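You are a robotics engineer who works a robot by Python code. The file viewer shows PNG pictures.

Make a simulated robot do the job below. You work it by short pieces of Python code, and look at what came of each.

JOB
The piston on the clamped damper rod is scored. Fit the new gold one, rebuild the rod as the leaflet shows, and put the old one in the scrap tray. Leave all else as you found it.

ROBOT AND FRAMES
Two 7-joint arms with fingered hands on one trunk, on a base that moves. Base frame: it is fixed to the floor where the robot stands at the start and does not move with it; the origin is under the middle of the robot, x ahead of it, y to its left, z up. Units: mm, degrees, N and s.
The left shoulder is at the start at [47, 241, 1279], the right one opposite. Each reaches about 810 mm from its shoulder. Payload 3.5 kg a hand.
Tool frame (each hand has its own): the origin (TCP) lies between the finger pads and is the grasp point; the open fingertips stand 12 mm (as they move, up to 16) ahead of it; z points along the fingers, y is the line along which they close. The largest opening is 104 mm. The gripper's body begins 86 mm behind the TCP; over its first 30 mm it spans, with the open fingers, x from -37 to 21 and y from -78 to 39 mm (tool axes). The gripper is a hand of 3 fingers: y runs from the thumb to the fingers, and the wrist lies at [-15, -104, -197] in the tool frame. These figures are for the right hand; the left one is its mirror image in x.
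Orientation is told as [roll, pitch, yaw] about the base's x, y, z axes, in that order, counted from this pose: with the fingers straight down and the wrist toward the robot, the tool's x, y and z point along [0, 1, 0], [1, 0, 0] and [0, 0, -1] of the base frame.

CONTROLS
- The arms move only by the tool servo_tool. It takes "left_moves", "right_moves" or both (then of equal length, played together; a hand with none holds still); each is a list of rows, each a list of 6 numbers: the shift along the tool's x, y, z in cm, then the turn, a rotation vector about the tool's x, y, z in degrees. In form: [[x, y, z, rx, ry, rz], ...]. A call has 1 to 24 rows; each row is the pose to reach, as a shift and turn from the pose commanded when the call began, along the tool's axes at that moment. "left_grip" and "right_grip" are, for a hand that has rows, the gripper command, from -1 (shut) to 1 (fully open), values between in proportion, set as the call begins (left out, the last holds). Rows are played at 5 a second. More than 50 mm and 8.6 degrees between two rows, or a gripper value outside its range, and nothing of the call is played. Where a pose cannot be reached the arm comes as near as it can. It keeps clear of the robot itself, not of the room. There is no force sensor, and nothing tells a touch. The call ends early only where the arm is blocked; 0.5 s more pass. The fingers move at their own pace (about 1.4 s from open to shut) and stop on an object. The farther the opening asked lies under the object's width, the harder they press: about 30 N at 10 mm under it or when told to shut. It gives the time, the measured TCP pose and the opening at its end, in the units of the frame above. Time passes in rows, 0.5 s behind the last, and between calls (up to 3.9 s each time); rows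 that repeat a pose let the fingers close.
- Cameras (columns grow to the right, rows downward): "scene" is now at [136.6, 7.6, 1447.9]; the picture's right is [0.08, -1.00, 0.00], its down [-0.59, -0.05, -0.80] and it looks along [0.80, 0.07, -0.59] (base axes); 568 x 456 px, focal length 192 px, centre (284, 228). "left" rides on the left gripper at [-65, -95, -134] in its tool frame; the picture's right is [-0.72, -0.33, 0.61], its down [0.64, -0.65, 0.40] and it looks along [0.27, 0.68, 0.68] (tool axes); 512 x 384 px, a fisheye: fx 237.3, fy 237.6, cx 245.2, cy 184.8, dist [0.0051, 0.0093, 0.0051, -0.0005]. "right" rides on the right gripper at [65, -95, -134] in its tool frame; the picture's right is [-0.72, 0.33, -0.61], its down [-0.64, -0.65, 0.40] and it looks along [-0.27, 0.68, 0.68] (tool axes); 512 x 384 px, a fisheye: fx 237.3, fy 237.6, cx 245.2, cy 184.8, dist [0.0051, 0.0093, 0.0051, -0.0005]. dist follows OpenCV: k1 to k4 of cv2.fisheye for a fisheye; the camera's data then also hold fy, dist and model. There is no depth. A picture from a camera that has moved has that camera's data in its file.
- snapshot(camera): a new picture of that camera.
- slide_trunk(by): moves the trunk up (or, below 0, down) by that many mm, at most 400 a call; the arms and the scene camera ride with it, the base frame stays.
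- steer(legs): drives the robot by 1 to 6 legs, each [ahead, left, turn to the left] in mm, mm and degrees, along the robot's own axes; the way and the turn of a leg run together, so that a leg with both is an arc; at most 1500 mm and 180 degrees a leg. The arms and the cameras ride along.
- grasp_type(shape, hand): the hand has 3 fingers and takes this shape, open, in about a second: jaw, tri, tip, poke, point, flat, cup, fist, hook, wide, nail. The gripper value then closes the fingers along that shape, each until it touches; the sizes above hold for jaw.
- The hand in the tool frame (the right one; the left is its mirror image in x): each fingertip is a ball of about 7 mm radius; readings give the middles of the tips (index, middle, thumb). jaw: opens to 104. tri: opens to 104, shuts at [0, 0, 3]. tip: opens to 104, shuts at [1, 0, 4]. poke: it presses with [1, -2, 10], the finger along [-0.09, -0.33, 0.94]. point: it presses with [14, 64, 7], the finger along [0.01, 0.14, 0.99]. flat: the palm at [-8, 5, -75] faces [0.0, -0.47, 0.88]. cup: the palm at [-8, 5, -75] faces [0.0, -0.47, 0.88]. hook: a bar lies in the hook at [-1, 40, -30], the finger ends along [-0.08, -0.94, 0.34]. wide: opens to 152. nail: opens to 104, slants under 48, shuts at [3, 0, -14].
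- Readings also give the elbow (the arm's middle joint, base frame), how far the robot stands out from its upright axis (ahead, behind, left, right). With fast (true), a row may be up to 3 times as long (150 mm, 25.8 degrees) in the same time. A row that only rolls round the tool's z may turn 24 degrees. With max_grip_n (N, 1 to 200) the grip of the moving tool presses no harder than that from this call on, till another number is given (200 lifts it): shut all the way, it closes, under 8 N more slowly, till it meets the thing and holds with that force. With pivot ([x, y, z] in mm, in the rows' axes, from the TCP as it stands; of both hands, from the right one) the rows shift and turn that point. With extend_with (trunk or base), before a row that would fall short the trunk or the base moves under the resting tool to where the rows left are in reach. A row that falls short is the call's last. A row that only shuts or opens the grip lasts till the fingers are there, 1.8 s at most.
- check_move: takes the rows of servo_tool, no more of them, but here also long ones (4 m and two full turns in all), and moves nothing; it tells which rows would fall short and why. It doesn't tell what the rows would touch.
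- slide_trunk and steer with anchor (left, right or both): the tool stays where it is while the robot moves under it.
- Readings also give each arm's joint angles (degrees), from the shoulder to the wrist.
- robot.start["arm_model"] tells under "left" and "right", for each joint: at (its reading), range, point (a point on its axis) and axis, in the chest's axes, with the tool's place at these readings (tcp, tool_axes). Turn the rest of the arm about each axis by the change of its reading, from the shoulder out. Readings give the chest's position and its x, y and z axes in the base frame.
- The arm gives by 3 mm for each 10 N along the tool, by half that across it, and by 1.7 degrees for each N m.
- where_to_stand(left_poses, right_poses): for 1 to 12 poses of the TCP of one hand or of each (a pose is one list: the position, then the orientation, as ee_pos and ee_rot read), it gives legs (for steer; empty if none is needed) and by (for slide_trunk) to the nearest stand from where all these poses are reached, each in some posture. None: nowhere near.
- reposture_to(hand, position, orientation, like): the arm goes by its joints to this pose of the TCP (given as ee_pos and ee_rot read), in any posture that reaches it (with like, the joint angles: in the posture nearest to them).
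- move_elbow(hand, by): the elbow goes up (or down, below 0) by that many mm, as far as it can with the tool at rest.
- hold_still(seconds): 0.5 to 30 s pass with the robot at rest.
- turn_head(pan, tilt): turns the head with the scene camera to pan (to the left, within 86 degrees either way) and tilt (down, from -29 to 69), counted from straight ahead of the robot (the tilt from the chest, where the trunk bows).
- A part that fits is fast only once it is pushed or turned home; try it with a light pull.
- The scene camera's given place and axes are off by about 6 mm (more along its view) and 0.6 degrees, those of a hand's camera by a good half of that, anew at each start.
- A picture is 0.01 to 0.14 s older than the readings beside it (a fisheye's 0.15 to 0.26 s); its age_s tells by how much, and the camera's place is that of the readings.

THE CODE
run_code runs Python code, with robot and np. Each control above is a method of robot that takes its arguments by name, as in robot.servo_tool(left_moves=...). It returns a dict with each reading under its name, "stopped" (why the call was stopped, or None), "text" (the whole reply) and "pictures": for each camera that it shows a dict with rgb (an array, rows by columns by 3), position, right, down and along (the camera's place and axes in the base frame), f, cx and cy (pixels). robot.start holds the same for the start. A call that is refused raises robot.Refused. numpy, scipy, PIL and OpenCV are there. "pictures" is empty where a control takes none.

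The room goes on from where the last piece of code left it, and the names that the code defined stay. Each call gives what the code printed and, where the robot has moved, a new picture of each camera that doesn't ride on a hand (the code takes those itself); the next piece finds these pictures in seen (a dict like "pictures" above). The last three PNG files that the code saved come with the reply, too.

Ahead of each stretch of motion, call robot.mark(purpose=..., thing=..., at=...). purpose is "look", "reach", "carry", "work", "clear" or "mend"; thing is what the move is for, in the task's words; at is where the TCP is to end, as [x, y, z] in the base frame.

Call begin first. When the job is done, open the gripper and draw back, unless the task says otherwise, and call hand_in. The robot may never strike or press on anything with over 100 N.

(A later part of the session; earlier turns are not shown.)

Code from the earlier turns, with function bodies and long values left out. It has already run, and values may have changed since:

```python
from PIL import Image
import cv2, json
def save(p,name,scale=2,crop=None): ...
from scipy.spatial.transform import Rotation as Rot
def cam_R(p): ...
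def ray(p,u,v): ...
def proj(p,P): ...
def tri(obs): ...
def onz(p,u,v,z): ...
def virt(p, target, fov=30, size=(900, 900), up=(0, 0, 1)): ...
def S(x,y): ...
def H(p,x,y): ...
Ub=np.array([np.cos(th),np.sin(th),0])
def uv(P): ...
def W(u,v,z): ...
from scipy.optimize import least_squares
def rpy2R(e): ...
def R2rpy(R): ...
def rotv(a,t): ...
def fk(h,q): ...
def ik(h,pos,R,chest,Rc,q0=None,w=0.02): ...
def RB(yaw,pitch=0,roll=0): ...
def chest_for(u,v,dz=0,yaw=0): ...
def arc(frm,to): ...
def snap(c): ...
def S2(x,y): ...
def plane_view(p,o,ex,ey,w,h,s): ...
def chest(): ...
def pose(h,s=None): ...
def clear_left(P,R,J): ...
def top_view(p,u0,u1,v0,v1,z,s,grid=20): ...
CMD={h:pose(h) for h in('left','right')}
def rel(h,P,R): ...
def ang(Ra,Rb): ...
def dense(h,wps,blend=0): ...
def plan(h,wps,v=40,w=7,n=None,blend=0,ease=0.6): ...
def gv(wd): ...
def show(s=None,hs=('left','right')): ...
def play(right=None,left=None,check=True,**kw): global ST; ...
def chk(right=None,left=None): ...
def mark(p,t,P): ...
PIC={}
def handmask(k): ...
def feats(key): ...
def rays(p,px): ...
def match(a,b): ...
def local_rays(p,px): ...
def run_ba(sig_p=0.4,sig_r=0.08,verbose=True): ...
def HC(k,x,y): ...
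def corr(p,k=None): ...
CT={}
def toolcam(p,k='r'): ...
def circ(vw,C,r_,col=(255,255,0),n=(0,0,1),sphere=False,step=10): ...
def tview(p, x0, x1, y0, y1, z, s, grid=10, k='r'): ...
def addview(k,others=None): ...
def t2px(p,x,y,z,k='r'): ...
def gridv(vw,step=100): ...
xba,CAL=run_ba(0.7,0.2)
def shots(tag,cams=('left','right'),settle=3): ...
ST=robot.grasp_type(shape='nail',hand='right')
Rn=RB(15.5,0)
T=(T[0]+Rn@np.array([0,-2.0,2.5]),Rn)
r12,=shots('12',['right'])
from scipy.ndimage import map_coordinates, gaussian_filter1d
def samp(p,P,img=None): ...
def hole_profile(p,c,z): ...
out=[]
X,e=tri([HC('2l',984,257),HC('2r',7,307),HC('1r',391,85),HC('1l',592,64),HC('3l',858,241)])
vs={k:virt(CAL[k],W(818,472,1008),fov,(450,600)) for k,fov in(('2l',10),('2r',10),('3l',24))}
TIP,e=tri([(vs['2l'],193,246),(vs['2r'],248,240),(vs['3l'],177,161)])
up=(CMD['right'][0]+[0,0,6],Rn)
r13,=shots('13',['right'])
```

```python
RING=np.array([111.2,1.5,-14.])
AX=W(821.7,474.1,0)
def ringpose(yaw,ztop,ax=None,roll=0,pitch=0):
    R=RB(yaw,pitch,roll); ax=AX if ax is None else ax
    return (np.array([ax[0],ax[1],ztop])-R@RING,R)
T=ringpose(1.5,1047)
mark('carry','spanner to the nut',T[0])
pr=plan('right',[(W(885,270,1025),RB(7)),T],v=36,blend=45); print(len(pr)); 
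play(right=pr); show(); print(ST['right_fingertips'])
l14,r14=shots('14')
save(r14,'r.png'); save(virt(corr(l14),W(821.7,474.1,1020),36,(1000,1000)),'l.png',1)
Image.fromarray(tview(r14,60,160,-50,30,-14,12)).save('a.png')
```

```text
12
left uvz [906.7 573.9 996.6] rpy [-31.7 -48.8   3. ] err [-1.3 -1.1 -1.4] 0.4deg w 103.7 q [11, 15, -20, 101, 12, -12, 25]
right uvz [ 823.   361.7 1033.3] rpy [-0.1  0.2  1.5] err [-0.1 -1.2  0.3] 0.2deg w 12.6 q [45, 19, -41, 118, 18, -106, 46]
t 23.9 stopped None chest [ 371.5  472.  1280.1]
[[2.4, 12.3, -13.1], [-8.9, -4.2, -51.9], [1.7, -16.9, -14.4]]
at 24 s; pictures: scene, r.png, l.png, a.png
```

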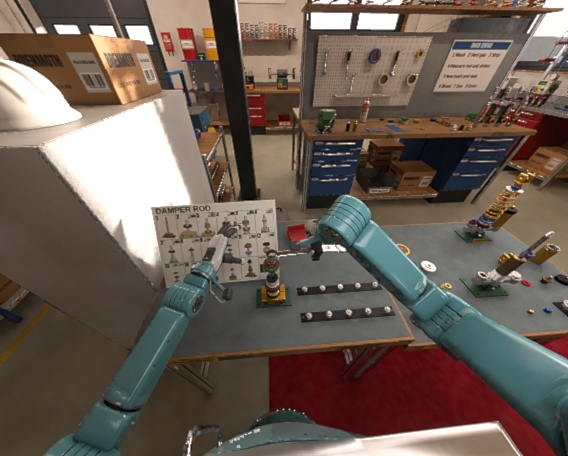

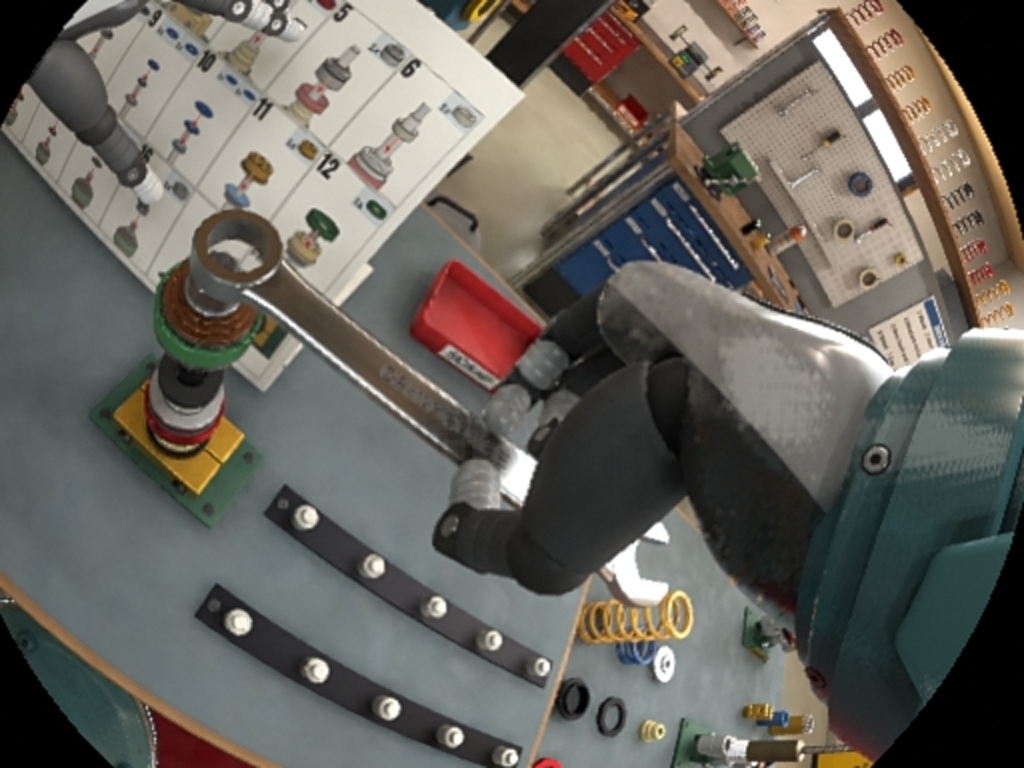

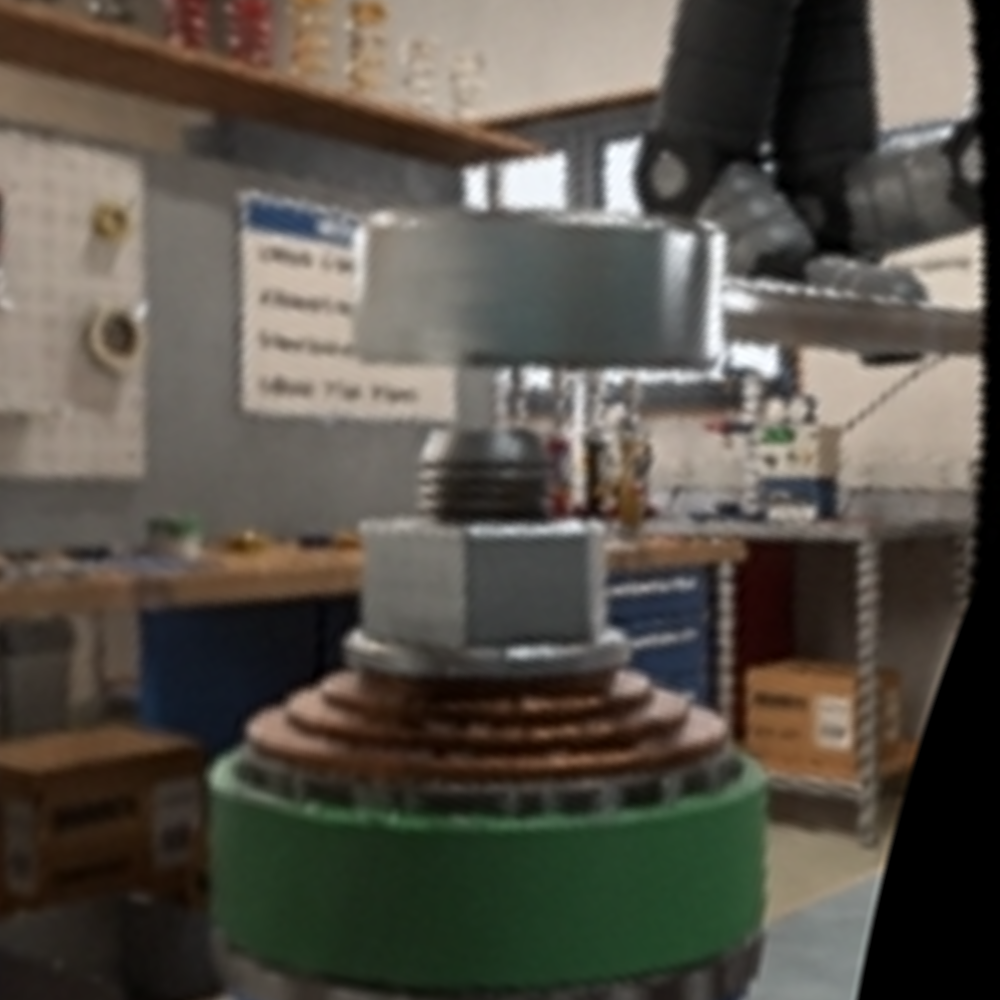

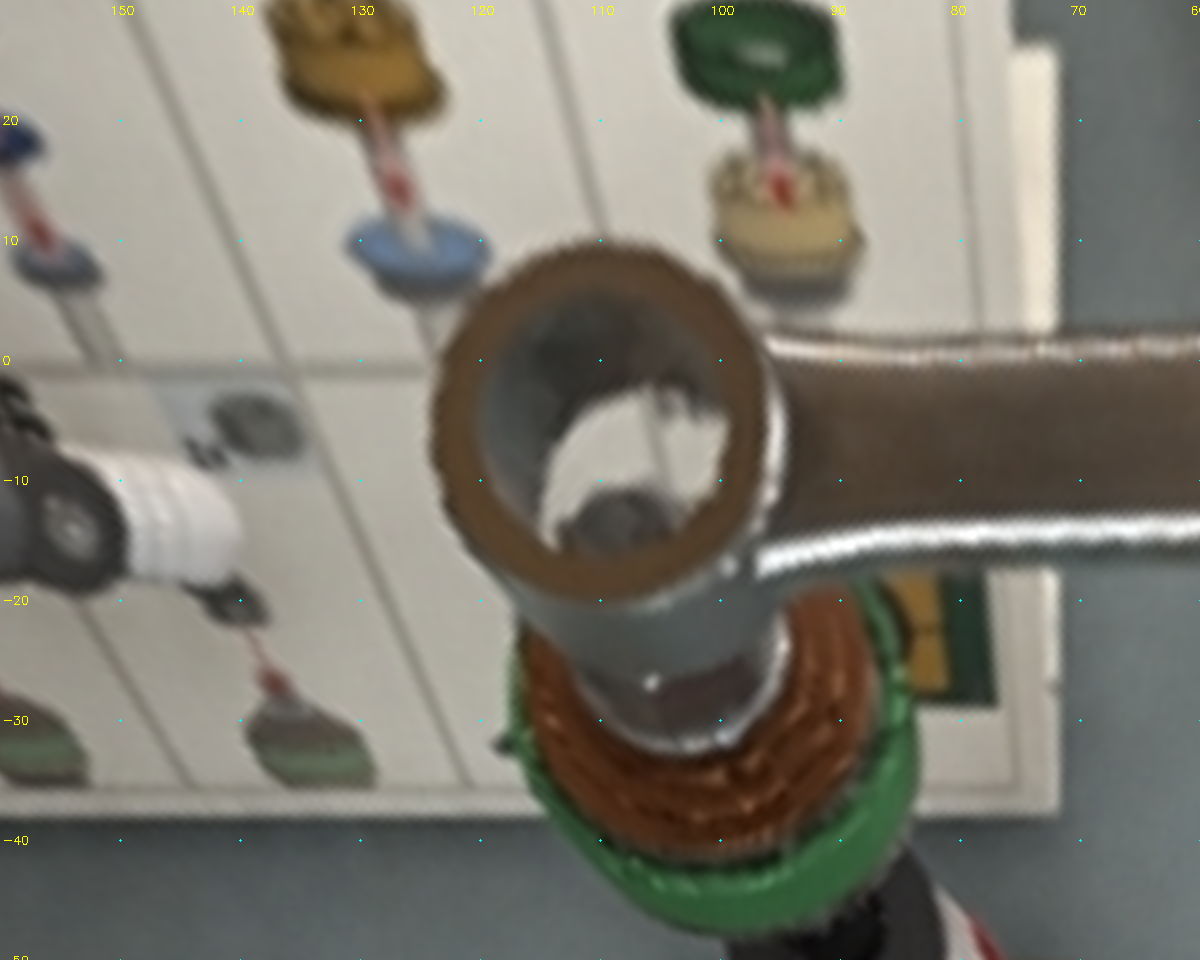

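```python
addview('14r',['3r','2r','1r','2l','3l','8r','2s']); addview('14l',['3l','14r','2l','2r'])
for k in('5r','9r','10r','11r','12r','13r'): OLD=globals().setdefault('OLD',{}); OLD[k]=PIC.pop(k)
xba,CAL=run_ba(0.8,0.2)
def upd_CT():
    for k,h in(('l','left'),('r','right')):
        os_=[];Rs_=[]
        for kk,p in CAL.items():
            if kk[-1]==k:
                P,R=pose(h,p['st']); q=corr(PIC[kk],k); os_.append(R.T@(q['position']-P)); Rs_.append(R.T@cam_R(q))
        CT[k]=(np.mean(os_,0),Rot.from_matrix(Rs_).mean().as_matrix()); print(k,CT[k][0])
upd_CT()
vl=virt(CAL['14l'],W(821.7,474.1,1015),30,(700,1000)); vr=virt(CAL['14r'],W(821.7,474.1,1015),22,(700,1000))
Image.fromarray(np.hstack([gridv(vl,50),gridv(vr,50)])).save('a.png')
print(uv(vl['position']),uv(vr['position']))
```

```text
14r [('3r', 94), ('2r', 412), ('1r', 80), ('2l', 220), ('3l', 221), ('8r', 95), ('2s', 184)]
14l [('3l', 177), ('14r', 237), ('2l', 187), ('2r', 196)]
cost 5434.694841917292 9514 median 0.4384506624571834
L [1.18, 1.61, 4.64, 0.08, -0.07, -0.13] [1.47, 0.9, 0.96, 0.14, 0.12, 0.12]
R [1.37, -0.55, -0.22, -0.17, 0.29, -0.02] [0.95, 1.5, 0.99, 0.11, 0.13, 0.12]
S [-2.06, 0.05, -8.86, 0.09, -0.39, -0.36] [1.61, 1.46, 1.42, 0.16, 0.17, 0.17]
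base [-0.34, -1.22, 0.14, 0.04, -0.05, 0.06] [1.88, 2.09, 0.76, 0.07, 0.07, 0.1]
3l [0.5, -0.75, 0.32, 0.03, -0.02, 0.08]
3r [1.13, 0.71, 0.08, -0.05, -0.01, -0.57]
1r [-0.03, -0.16, -0.11, -0.01, -0.13, 0.04]
1l [-0.39, 0.3, 0.48, -0.1, -0.02, -0.11]
2r [-0.7, 0.66, 0.96, -0.08, -0.03, 0.04]
2l [-0.09, -0.8, -0.54, 0.06, 0.11, 0.07]
1s [0.4, -0.19, -0.28, 0.03, -0.0, -0.01]
2s [-0.27, 0.52, 0.46, -0.03, 0.01, 0.1]
4r [-0.45, 0.42, 2.57, 0.13, 0.25, 0.11]
6r [0.38, 0.65, -0.87, -0.1, 0.27, 0.06]
7r [-0.13, -0.15, -0.88, 0.03, -0.13, 0.14]
8r [-0.26, -0.44, -1.77, 0.01, -0.05, 0.05]
14l [0.2, 0.71, -0.57, -0.13, -0.04, 0.07]
14r [-0.3, -1.48, 0.15, -0.06, -0.14, 0.04]
l [ -62.9  -92.5 -129.9]
r [  64.   -94.9 -135.7]
[ 737.7  579.7 1021.6] [ 726.3  423.4 1169.3]
at 24 s; pictures: a.png
```

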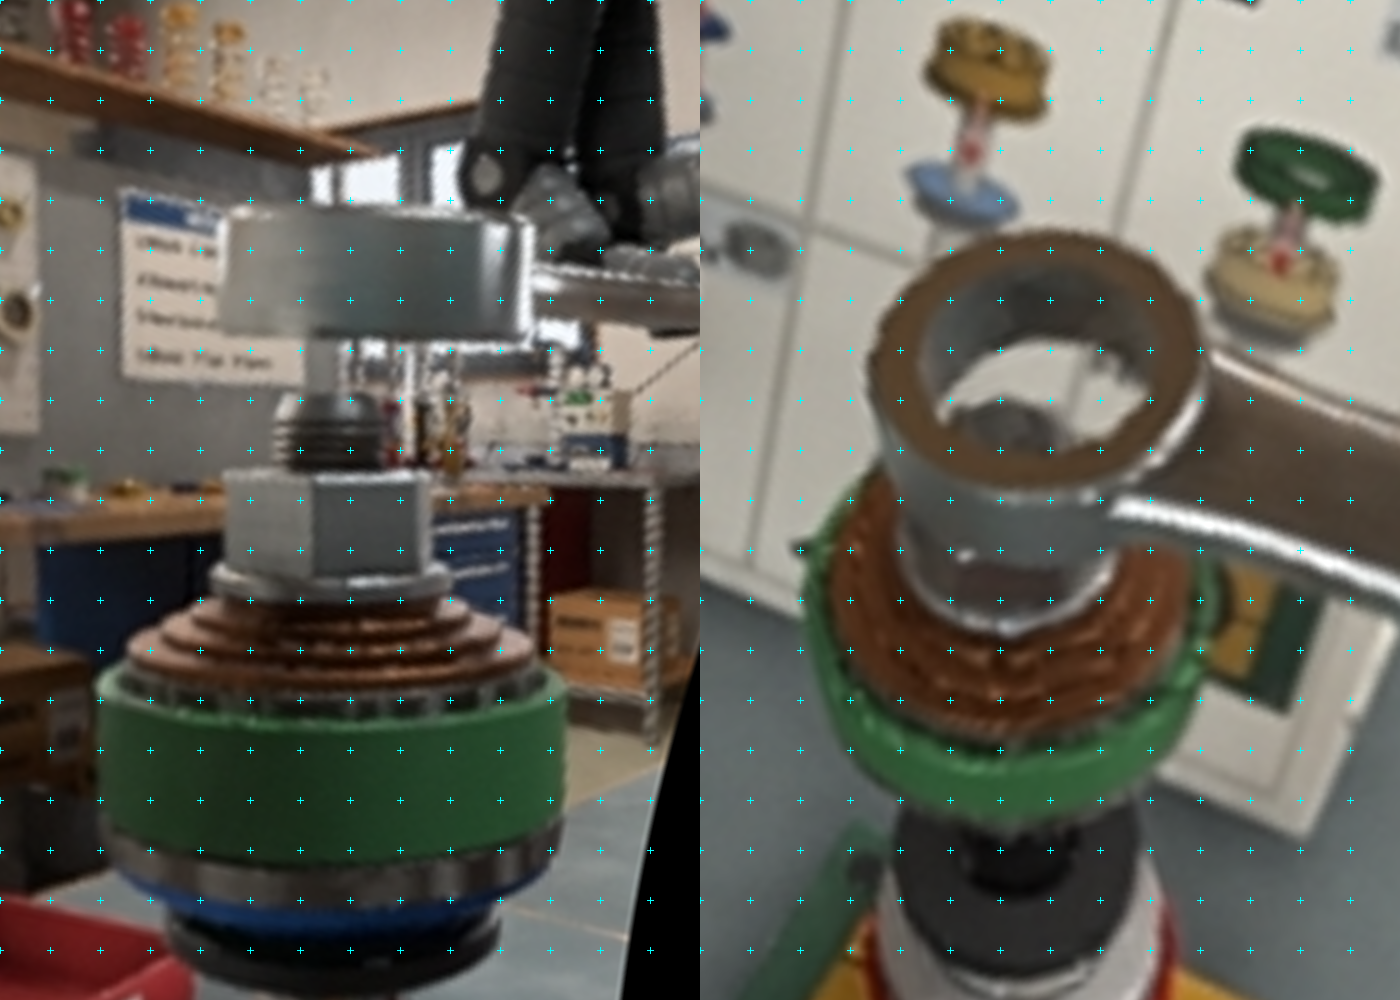

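```python
TH=np.radians(np.arange(0,360,1.0))
def cpts(C,r_,n=(0,0,1)):
    n=np.array(n,float); n/=np.linalg.norm(n); a=np.cross(n,[0.3,0.8,0.1]); a/=np.linalg.norm(a); b=np.cross(n,a)
    return np.asarray(C)+r_*(np.cos(TH)[:,None]*a+np.sin(TH)[:,None]*b)
def cdist(vw,C,r_,pts_,n=(0,0,1)):
    px=proj(vw,cpts(C,r_,n)); out=[]
    for q in pts_:
        if isinstance(q[0],str):
            k,val=q; out.append({'L':px[:,0].min(),'R':px[:,0].max(),'T':px[:,1].min(),'B':px[:,1].max()}[k]-val)
        else:
            i=np.argmin(((px-q)**2).sum(1)); t=px[(i+1)%360]-px[i-1]; t/=np.linalg.norm(t); d=np.array(q)-px[i]; out.append(t[0]*d[1]-t[1]*d[0])
    return out
def f(x):
    C=W(x[0],x[1],x[2]); 
    return np.r_[cdist(vl,C,x[3],[('L',97),('R',568),('B',729)]),cdist(vr,C,x[3],[('L',105),('R',527),('B',768)]),
      proj(vl,W(x[0],x[1],x[4]))-[330.5,394],proj(vr,W(x[0],x[1],x[4]))-[310,428]]
s=least_squares(f,[821,474,998,24,1023]); print('rod',s.x.round(2),s.fun); rodx=s.x
def solve_c(picks,x0,vw=None):
    s=least_squares(lambda x:cdist(vw or vl,W(rodx[0],rodx[1],x[0]),x[1],picks),x0); return s.x.round(2).tolist()
for nm,pk in dict(bandbot=[('L',103),('R',563),('B',863)],flangebot=[('L',106),('R',560),('B',907)],shim1top=[('L',127),('R',533),('B',678)],shim1bot=[('L',127),('R',533),('B',694)],
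   shim2top=[('L',161),('R',500),('B',652)],shim3top=[('L',191),('R',470),('B',628)],washerbot=[('L',211),('R',452),('B',601)],nuttop=[('L',221),('R',438),('B',476)],nutbot=[('L',221),('R',438),('B',576)],stem=[('L',273),('R',390),('B',440)]).items(): print(nm,solve_c(pk,[1000,15]))
def f(x):
    C=W(*x[:3]); n=W(x[5],x[6],1); n=n/np.linalg.norm(n)
    return np.r_[cdist(vr,C,x[3],[('L',168),('R',510),('T',229),('B',488)],n),cdist(vr,C,x[4],[('L',220),('R',458),('T',263),('B',455)],n),
      cdist(vl,C,x[3],[('L',220),('R',531),(300,205),(375,208),(450,212)],n),cdist(vl,C-n*x[7],x[3],[('L',216),('R',528),(260,333),(375,338),(490,342)],n)]
s=least_squares(f,[818,472,1040,15,11,0,0,10]); print('ring',s.x.round(3).tolist(),s.fun); ringx=s.x
```

```text
rod [ 820.9  478.1  997.3   23.6 1025.8] [-2.3 -0.5 -1.   1.4 -2.4  2.2  1.  -0.2  1.2  0.3]
bandbot [985.71, 23.06]
flangebot [981.85, 22.8]
shim1top [1000.9, 20.31]
shim1bot [999.52, 20.32]
shim2top [1002.59, 17.01]
shim3top [1004.28, 14.02]
washerbot [1006.49, 12.12]
nuttop [1017.93, 10.88]
nutbot [1008.67, 10.91]
stem [1021.23, 5.87]
ring [818.847, 473.731, 1042.159, 15.539, 10.978, -0.019, -0.012, 11.483] [ 0.6 -0.9 -2.4  6.8 -1.3  1.1 -0.5 -3.3  0.2 -1.9 -2.8  1.7  1.2  2.3
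 -2.3 -3.2  2.6  0.5]
at 24 s; pictures: none, as the robot has not moved
```

```python
def tool_from_cam(p,k='r'):
    o,M=CT[k]; Rt=cam_R(p)@M.T; return p['position']-Rt@o,Rt
Pt,Rt=tool_from_cam(CAL['14r']); print(uv(Pt),R2rpy(Rt)+[0,0,30.2],'ring in tool',Rt.T@(W(*ringx[:3])-Pt))
vl2=virt(CAL['14l'],W(821,420,1035),50,(1400,450)); vr2=virt(CAL['14r'],W(821,410,1035),60,(1400,500),up=Ub)
Image.fromarray(np.vstack([gridv(vl2,50),gridv(vr2,50)])).save('a.png')
```

```text
[ 822.8  361.9 1033.5] [-0.   0.1  1.6] ring in tool [111.9  -0.9  -8.7]
at 24 s; pictures: a.png
```

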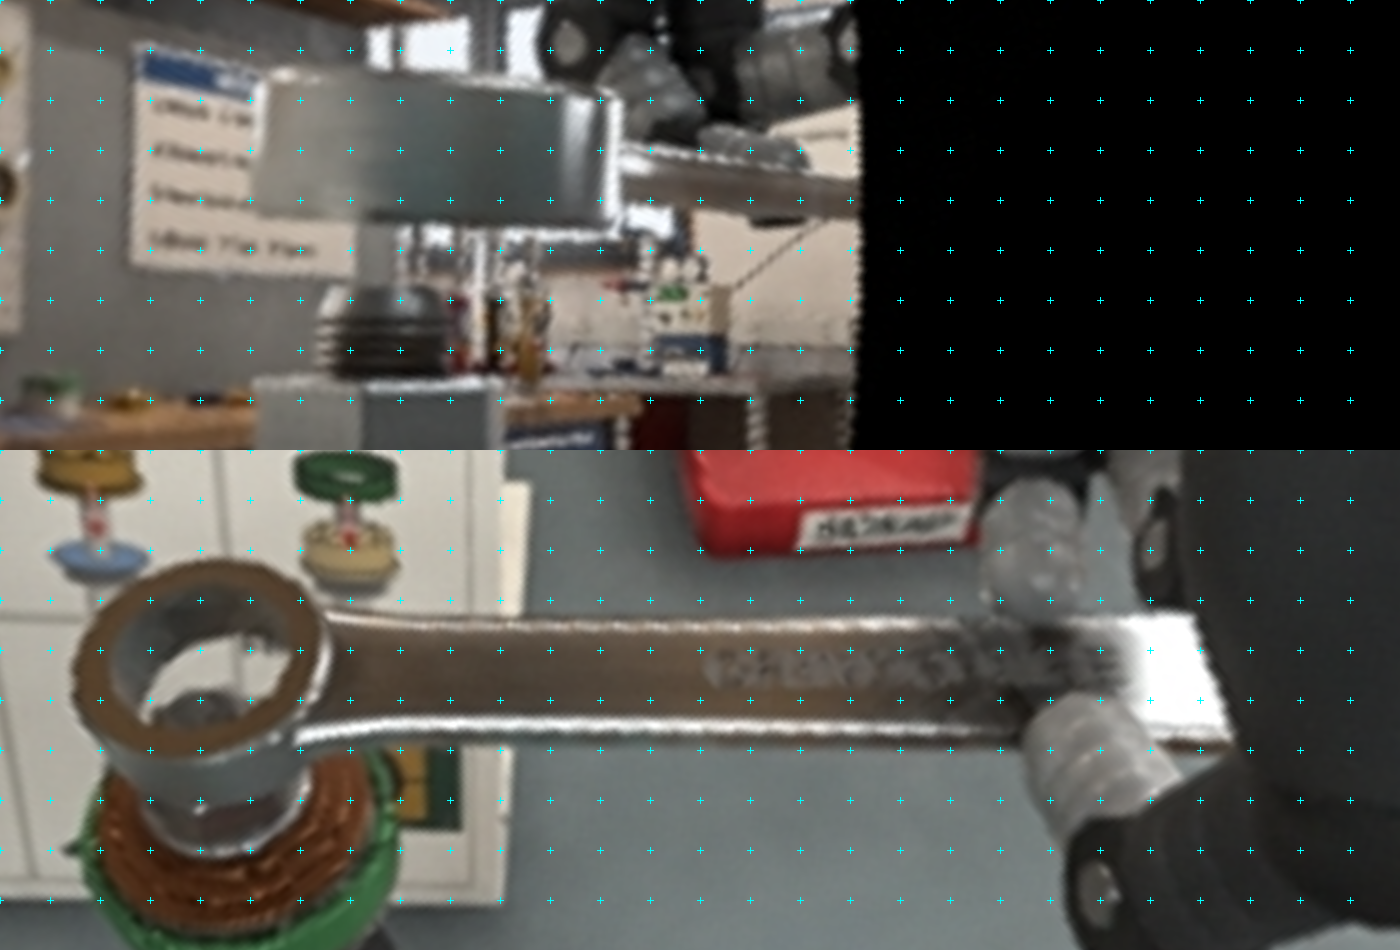

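```python
def onplane(p,x,y,P0,n):
    o,d=ray(p,x,y); return o+d*((np.asarray(P0)-o)@n)/(d@n)
for q in((640,150),(640,197),(850,178),(850,217),(778,224)): print(q,uv(onplane(vl2,*q,W(812,440,0),Rt[:,1])))
for t in ST['right_fingertips']: print(uv(Pt+Rt@t),proj(vl2,Pt+Rt@t))
AX=W(rodx[0],rodx[1],0)
```

```text
(640, 150) [ 813.1  448.2 1040.5]
(640, 197) [ 813.1  448.2 1035.7]
(850, 178) [ 814.8  387.  1043.5]
(850, 217) [ 814.8  387.1 1038.1]
(778, 224) [ 814.1  412.5 1035.4]
[ 835.   364.7 1046.6] [783.5 177.9]
[ 818.9  352.9 1085.4] [903.6 -59.1]
[ 805.8  363.2 1047.9] [965.2 160.5]
at 24 s; pictures: none, as the robot has not moved
```

```python
RING=np.array([111.9,-0.9,-8.7]); OFF=W(0.3,1.0,-0.5)
def rp(yaw,z,roll=2.7,d=(0,0)):
    P,R=ringpose(yaw,z,AX+W(d[0],d[1],0),roll=roll); return (P+OFF,R)
mark('carry','spanner onto the nut',rp(3,1021)[0])
play(right=plan('right',[rp(3,1040),rp(3,1031.5)],n=5,blend=3)); show(hs=['right']); print(ST['right_fingertips'])
l15,r15=shots('15')
def reg(p,ref,extra=()):
    # pose of a new view from the calibrated mount (left hand rests: reuse its registered pose)
    q=dict(p); q.update({k:ref[k] for k in('position','right','down','along')}); return q
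LCAM=CAL['14l']
def two(l_,r_,z=1015,fl=30,fr=22,size=(700,900),grid=50):
    global vl,vr
    vl=virt(reg(l_,LCAM),AX+[0,0,z],fl,size); vr=virt(corr(r_),AX+[0,0,z],fr,size)
    Image.fromarray(np.hstack([gridv(vl,grid),gridv(vr,grid)])).save('a.png')
two(l15,r15)
```

```text
right uvz [ 828.3  369.4 1017.6] rpy [ 2.6 -0.1  2.9] err [0.4 1.5 0.6] 0.2deg w 12.6 q [42, 20, -40, 116, 19, -100, 45]
t 25.2 stopped None chest [ 371.5  472.2 1280.1]
[[2.4, 12.3, -13.1], [-8.9, -4.2, -51.9], [1.7, -16.9, -14.4]]
at 25 s; pictures: scene, a.png
```

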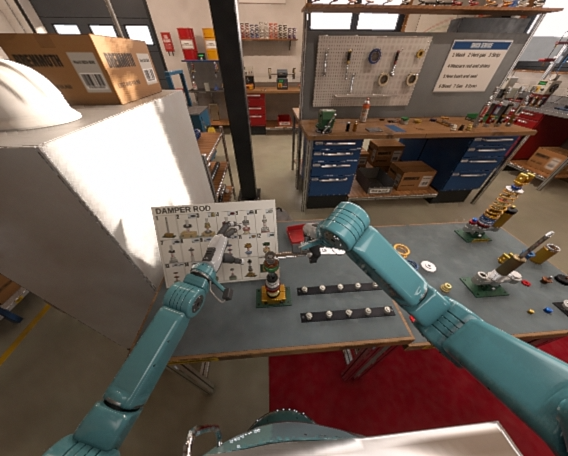

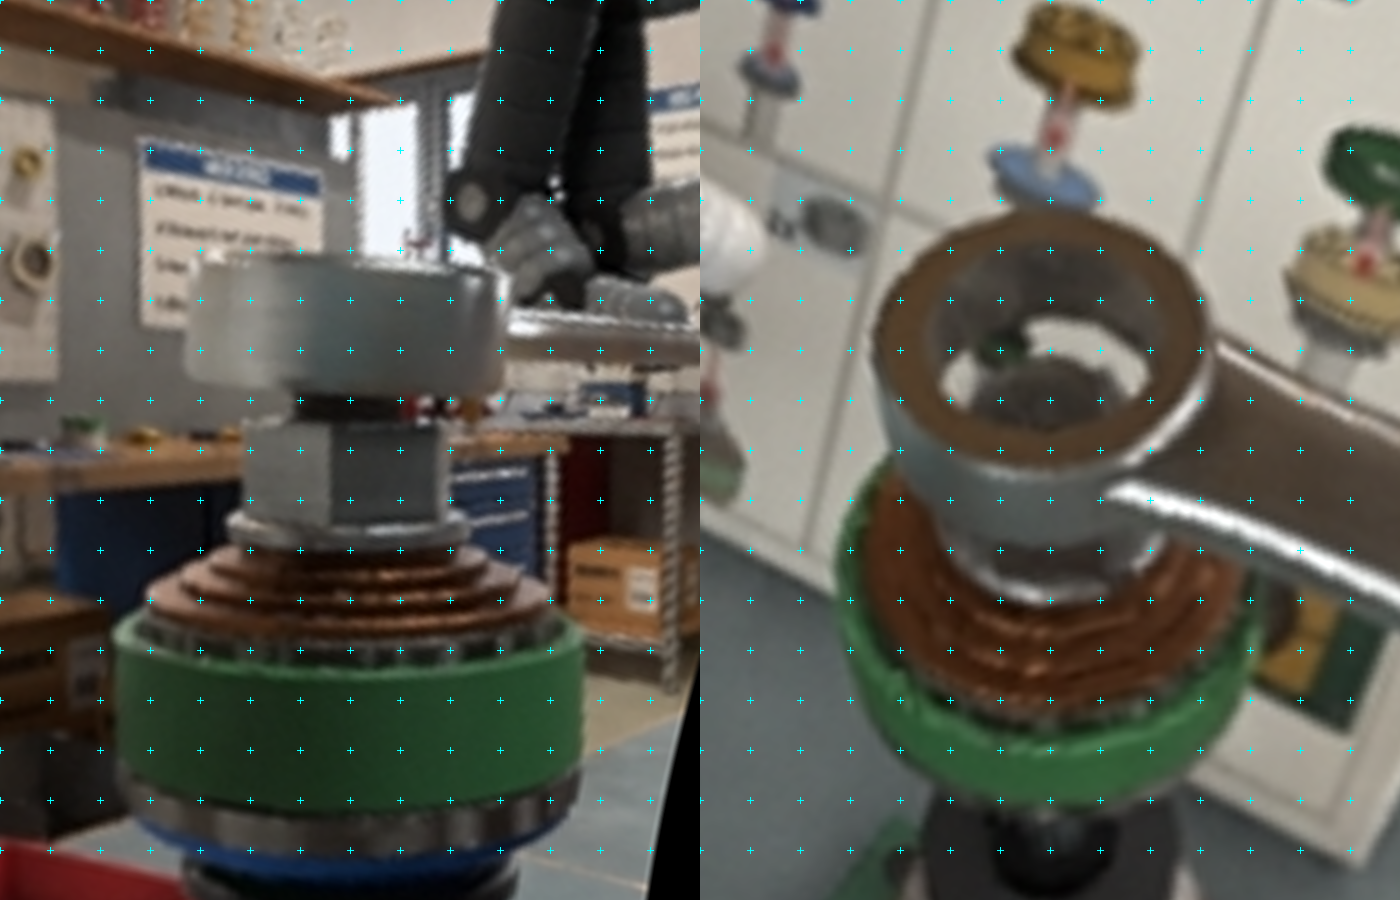

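```python
def rp(yaw,z,roll=2.7,pitch=2.2,d=(0.3,-0.5)):
    P,R=ringpose(yaw,z,AX+W(d[0],d[1],0),roll=roll,pitch=pitch); return (P+OFF,R)
play(right=plan('right',[rp(3,1030.5)],n=1)+[rp(3,z) for z in(1028.5,1026,1023,1020,1019)]); show(hs=['right']); print(ST['right_fingertips'])
l16,r16=shots('16'); two(l16,r16)
```

```text
right uvz [ 827.1  365.8 1005.2] rpy [2.7 2.1 2.9] err [-0.6 -1.6  0.7] 0.1deg w 12.7 q [42, 20, -40, 114, 20, -100, 45]
t 26.9 stopped None chest [ 371.5  472.2 1280.1]
[[2.4, 12.3, -13.1], [-8.9, -4.2, -51.9], [1.7, -16.9, -14.4]]
at 27 s; pictures: scene, a.png
```

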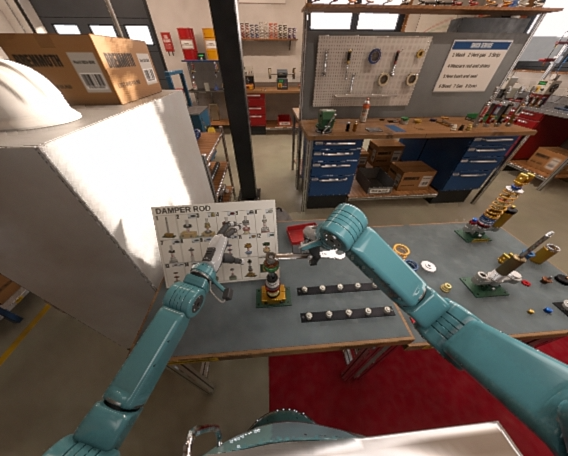

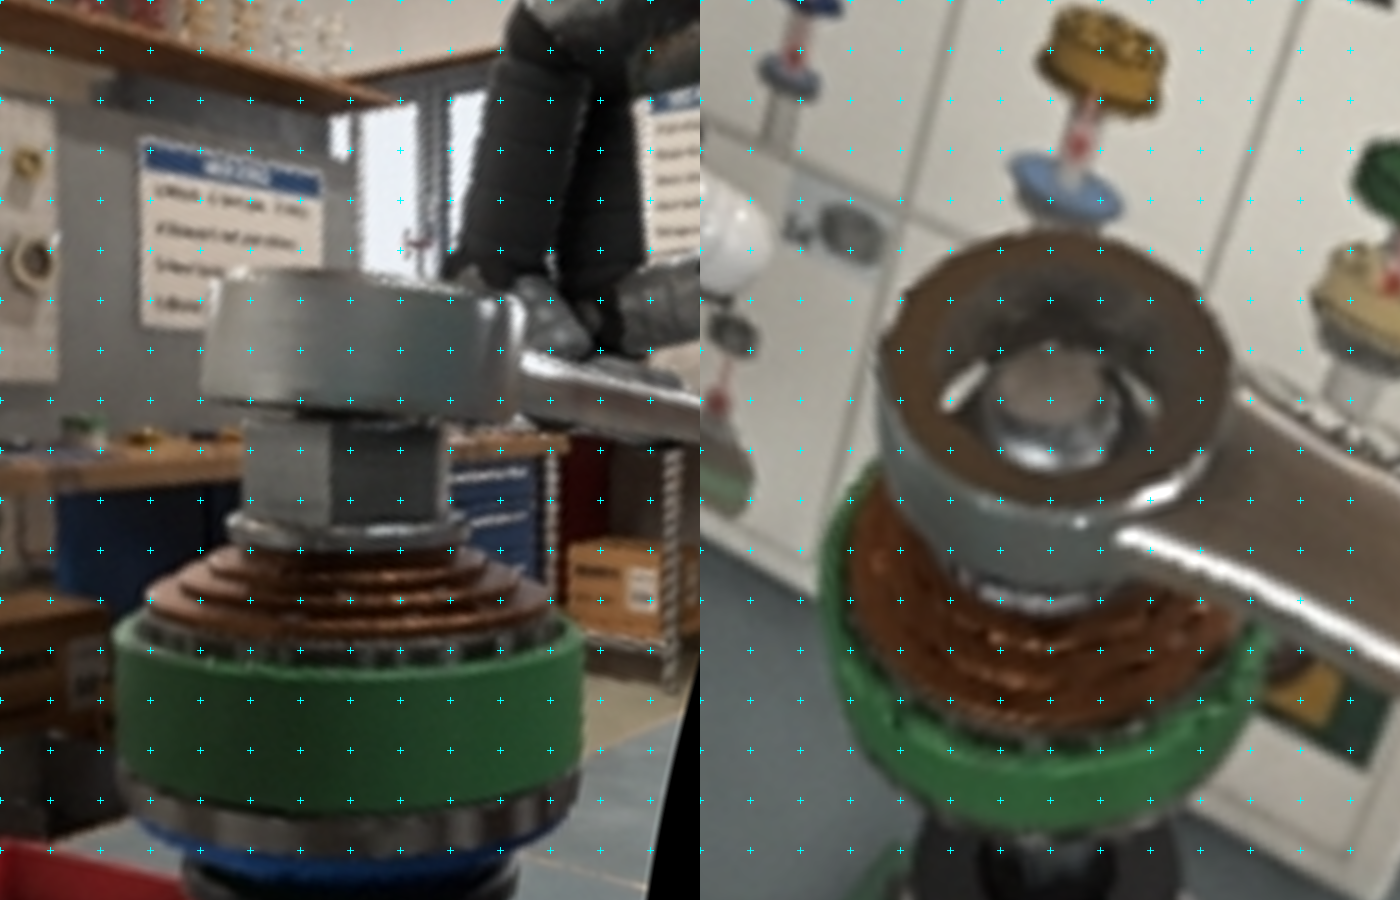

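```python
def fitring(pr_top,pl_top,pl_bot,band_r,x0=None):
    # the right view is first shifted so that its band agrees with the known axis
    s=least_squares(lambda x:cdist(shiftv(vr,x),AX+[0,0,997.3],23.5,band_r),[0.,0.]); v2=shiftv(vr,s.x)
    def f(x):
        C=AX+W(x[0],x[1],x[2]); n=W(x[3],x[4],1); n/=np.linalg.norm(n)
        return np.r_[cdist(v2,C+n*11.3,15.5,pr_top,n),cdist(vl,C+n*11.3,15.5,pl_top,n),cdist(vl,C,15.5,pl_bot,n)]
    t=least_squares(f,[0,0,1019,0,0]); print('shift',s.x.round(1),'ring bottom du,dv,z',t.x[:3].round(2).tolist(),'tilt u,v',np.degrees(t.x[3:]).round(1),'res',t.fun.round(0)); return t.x
def shiftv(v,x):
    q=dict(v); q['cx']=v['cx']+x[0]; q['cy']=v['cy']+x[1]; return q
x16=fitring([('L',179),('R',533),('T',228),('B',510)],[('L',209),('R',526),(300,267),(400,276),(480,288)],[('L',199),('R',518),(250,405),(350,411),(450,419)],[('L',121),('R',568),('B',765)])
```

```text
shift [-5.5 -0.7] ring bottom du,dv,z [-0.83, -0.73, 1019.15] tilt u,v [-0.8 -5.7] res [-4.  1. -8. -3.  6. -2. -4. -0.  0.  7. -2.  0.  4.  2.]
at 27 s; pictures: none, as the robot has not moved
```

```python
PP=np.array([2.5,-2,-9.])
def pinch(): P,R=CMD['right']; return P+R@PP
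def pp(Q,yaw,roll,pitch): R=RB(yaw,pitch,roll); return (Q-R@PP,R)
Q=pinch()+W(0.9,0.75,9.6)
mark('work','spanner onto the nut',pp(Q,3,-5.5,2.6)[0])
play(right=plan('right',[pp(Q,3,-5.5,2.6)],n=4)); show(hs=['right']); print(ST['right_fingertips'])
l17,r17=shots('17'); two(l17,r17)
```

```text
right uvz [ 828.8  365.5 1015.2] rpy [-5.5  2.3  3. ] err [ 0.2 -1.3  0.7] 0.3deg w 12.7 q [47, 17, -45, 112, 16, -106, 43]
t 27.9 stopped None chest [ 371.5  472.3 1280.1]
[[2.4, 12.3, -13.1], [-8.9, -4.2, -51.9], [1.7, -16.9, -14.4]]
at 28 s; pictures: scene, a.png
```

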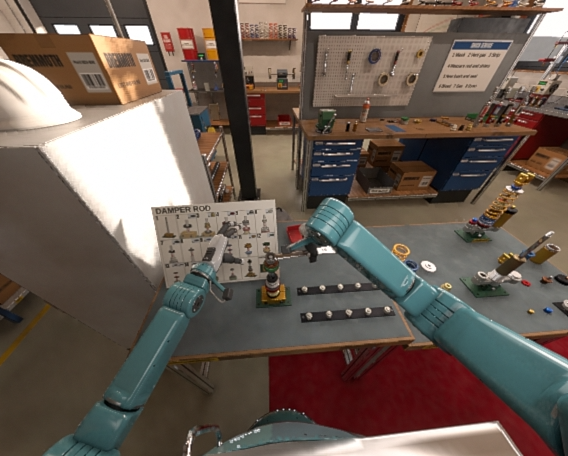

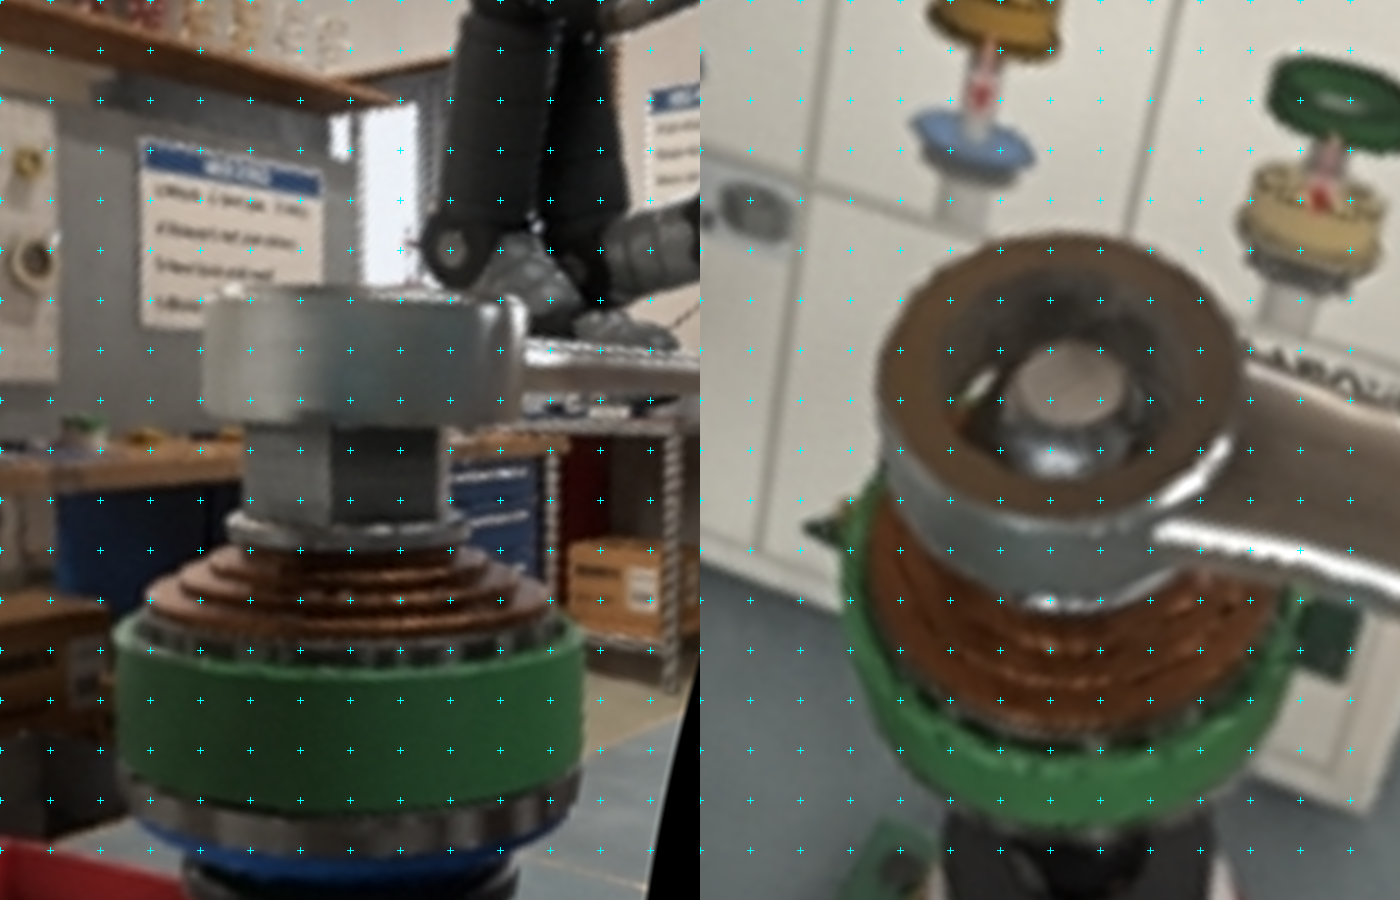

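```python
Q=pinch()+W(1.3,0.4,-1.0)
play(right=plan('right',[pp(Q,3,-7.5,2.6)],n=3)); show(hs=['right']); print(ST['right_fingertips'])
l18,r18=shots('18'); two(l18,r18)
```

```text
right uvz [ 830.2  367.2 1014.6] rpy [-7.6  2.9  2.9] err [0.2 0.3 1. ] 0.3deg w 12.7 q [48, 17, -46, 111, 16, -107, 43]
t 29.0 stopped None chest [ 371.5  472.2 1280.1]
[[2.4, 12.3, -13.1], [-8.9, -4.2, -51.9], [1.7, -16.9, -14.4]]
at 29 s; pictures: scene, a.png
```

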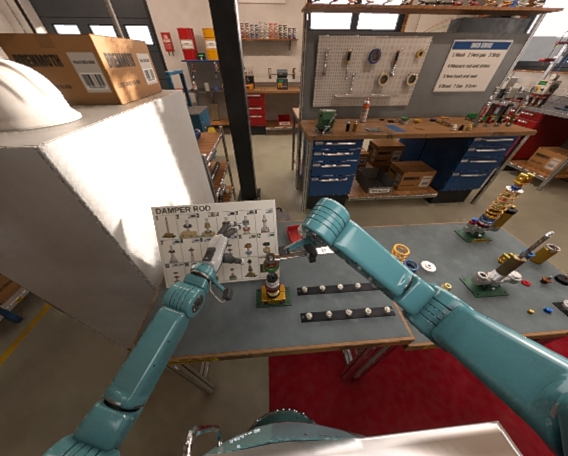

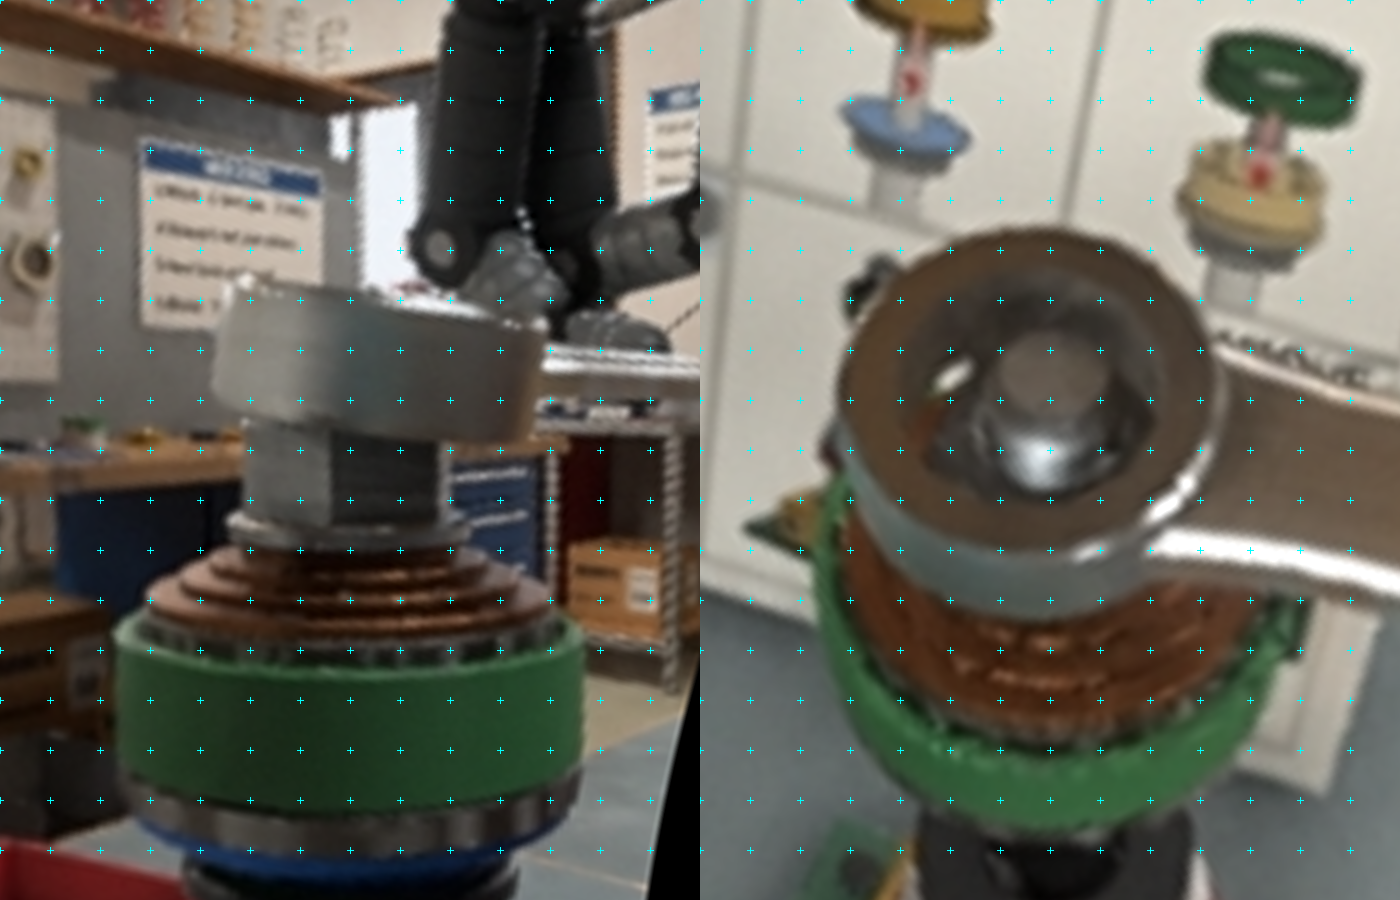

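```python
mark('mend','spanner onto the nut',CMD['right'][0])
Q=pinch()+W(0,0,0.5)
play(right=plan('right',[pp(Q,3,-2.5,2.6)],n=3)); show(hs=['right']); print(ST['right_fingertips'])
l19,r19=shots('19'); two(l19,r19)
Image.fromarray(tview(r19,-130,140,-40,40,-14,5)).save('r.png')
```

```text
right uvz [ 832.1  366.5 1014.4] rpy [-2.9  2.5  2.8] err [ 2.2 -1.2  0.6] 0.5deg w 11.4 q [46, 18, -43, 112, 18, -105, 44]
t 30.0 stopped None chest [ 371.5  472.  1280.1]
[[3.0, 11.2, -13.5], [-8.6, -2.8, -55.8], [1.7, -16.9, -14.4]]
at 30 s; pictures: scene, a.png, r.png
```

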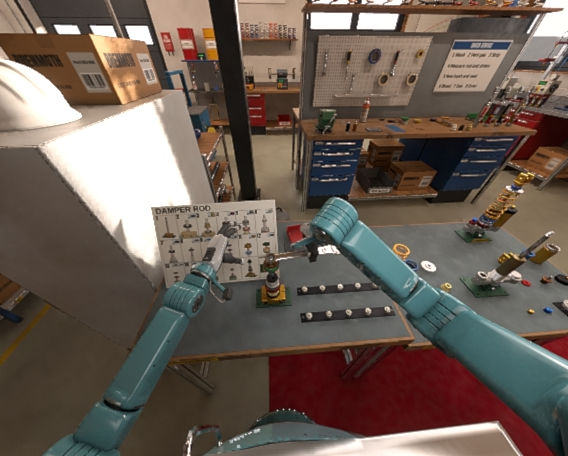

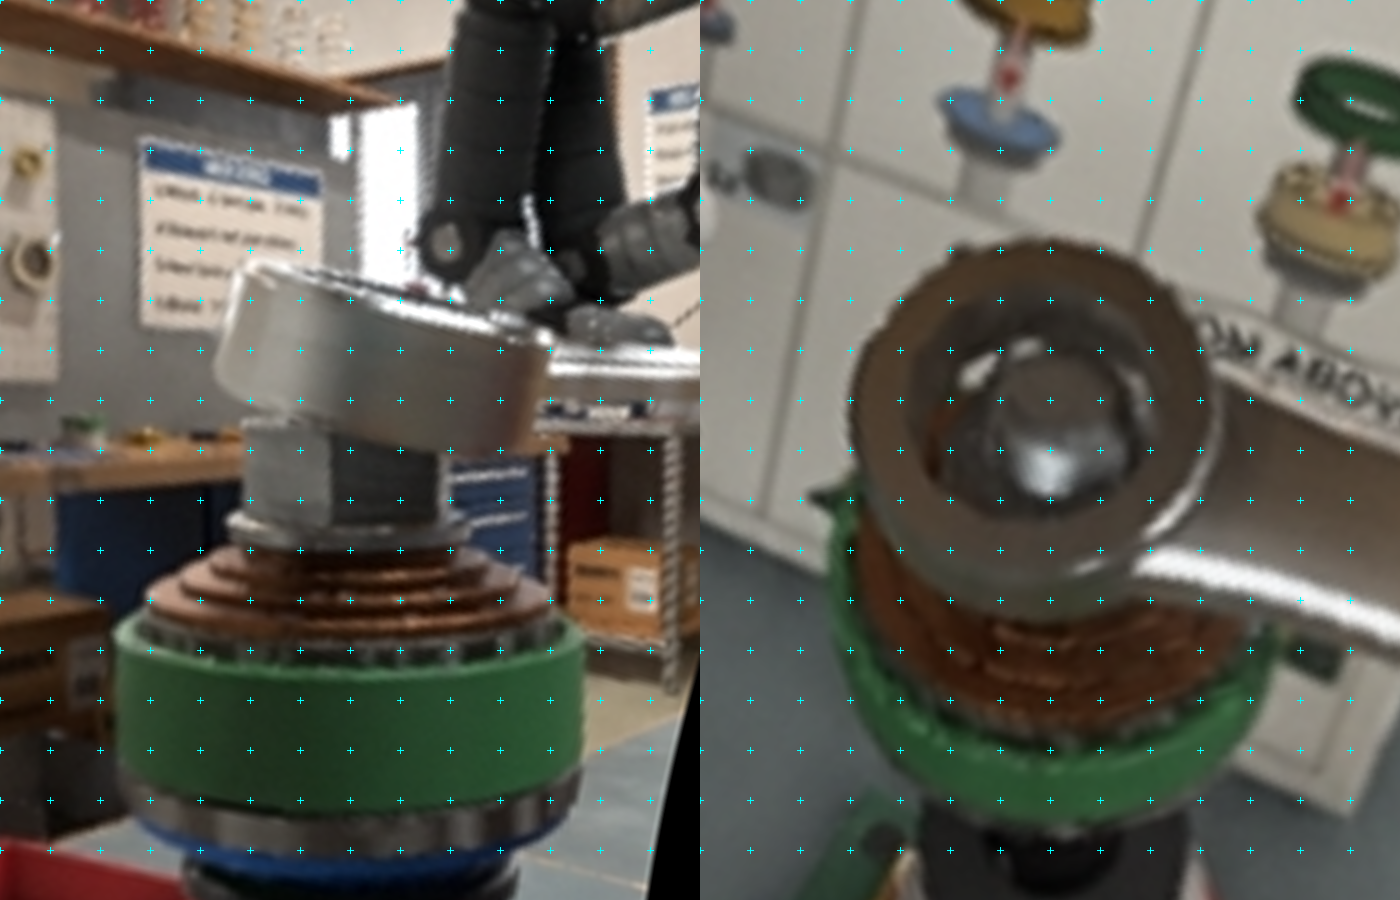

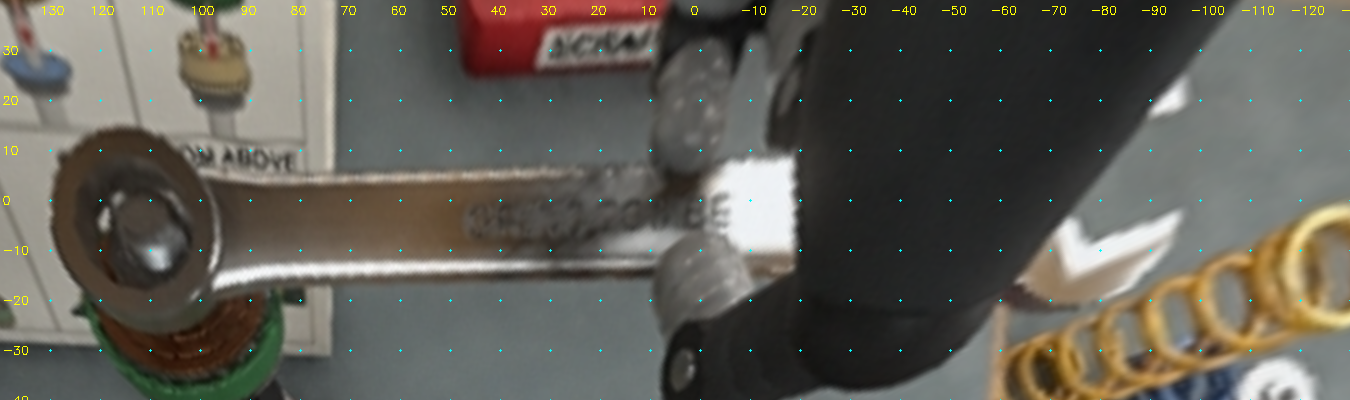

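```python
Q=pinch()
Q1=Q+[0,0,17]
T=pp(W(835,189,848),0,-2.5,2.6)
mark('mend','spanner, regrip on the pegs',T[0])
pr=plan('right',[pp(Q1,3,-2.5,2.6)],n=3)
play(right=pr)
l20,r20=shots('20',settle=1)
im1=tview(r20,-130,140,-40,40,-14,5); print(ST['right_gripper_width'])
two(l20,r20,z=1025); Image.fromarray(im1).save('r.png')
```

```text
9.1
at 31 s; pictures: scene, a.png, r.png
```

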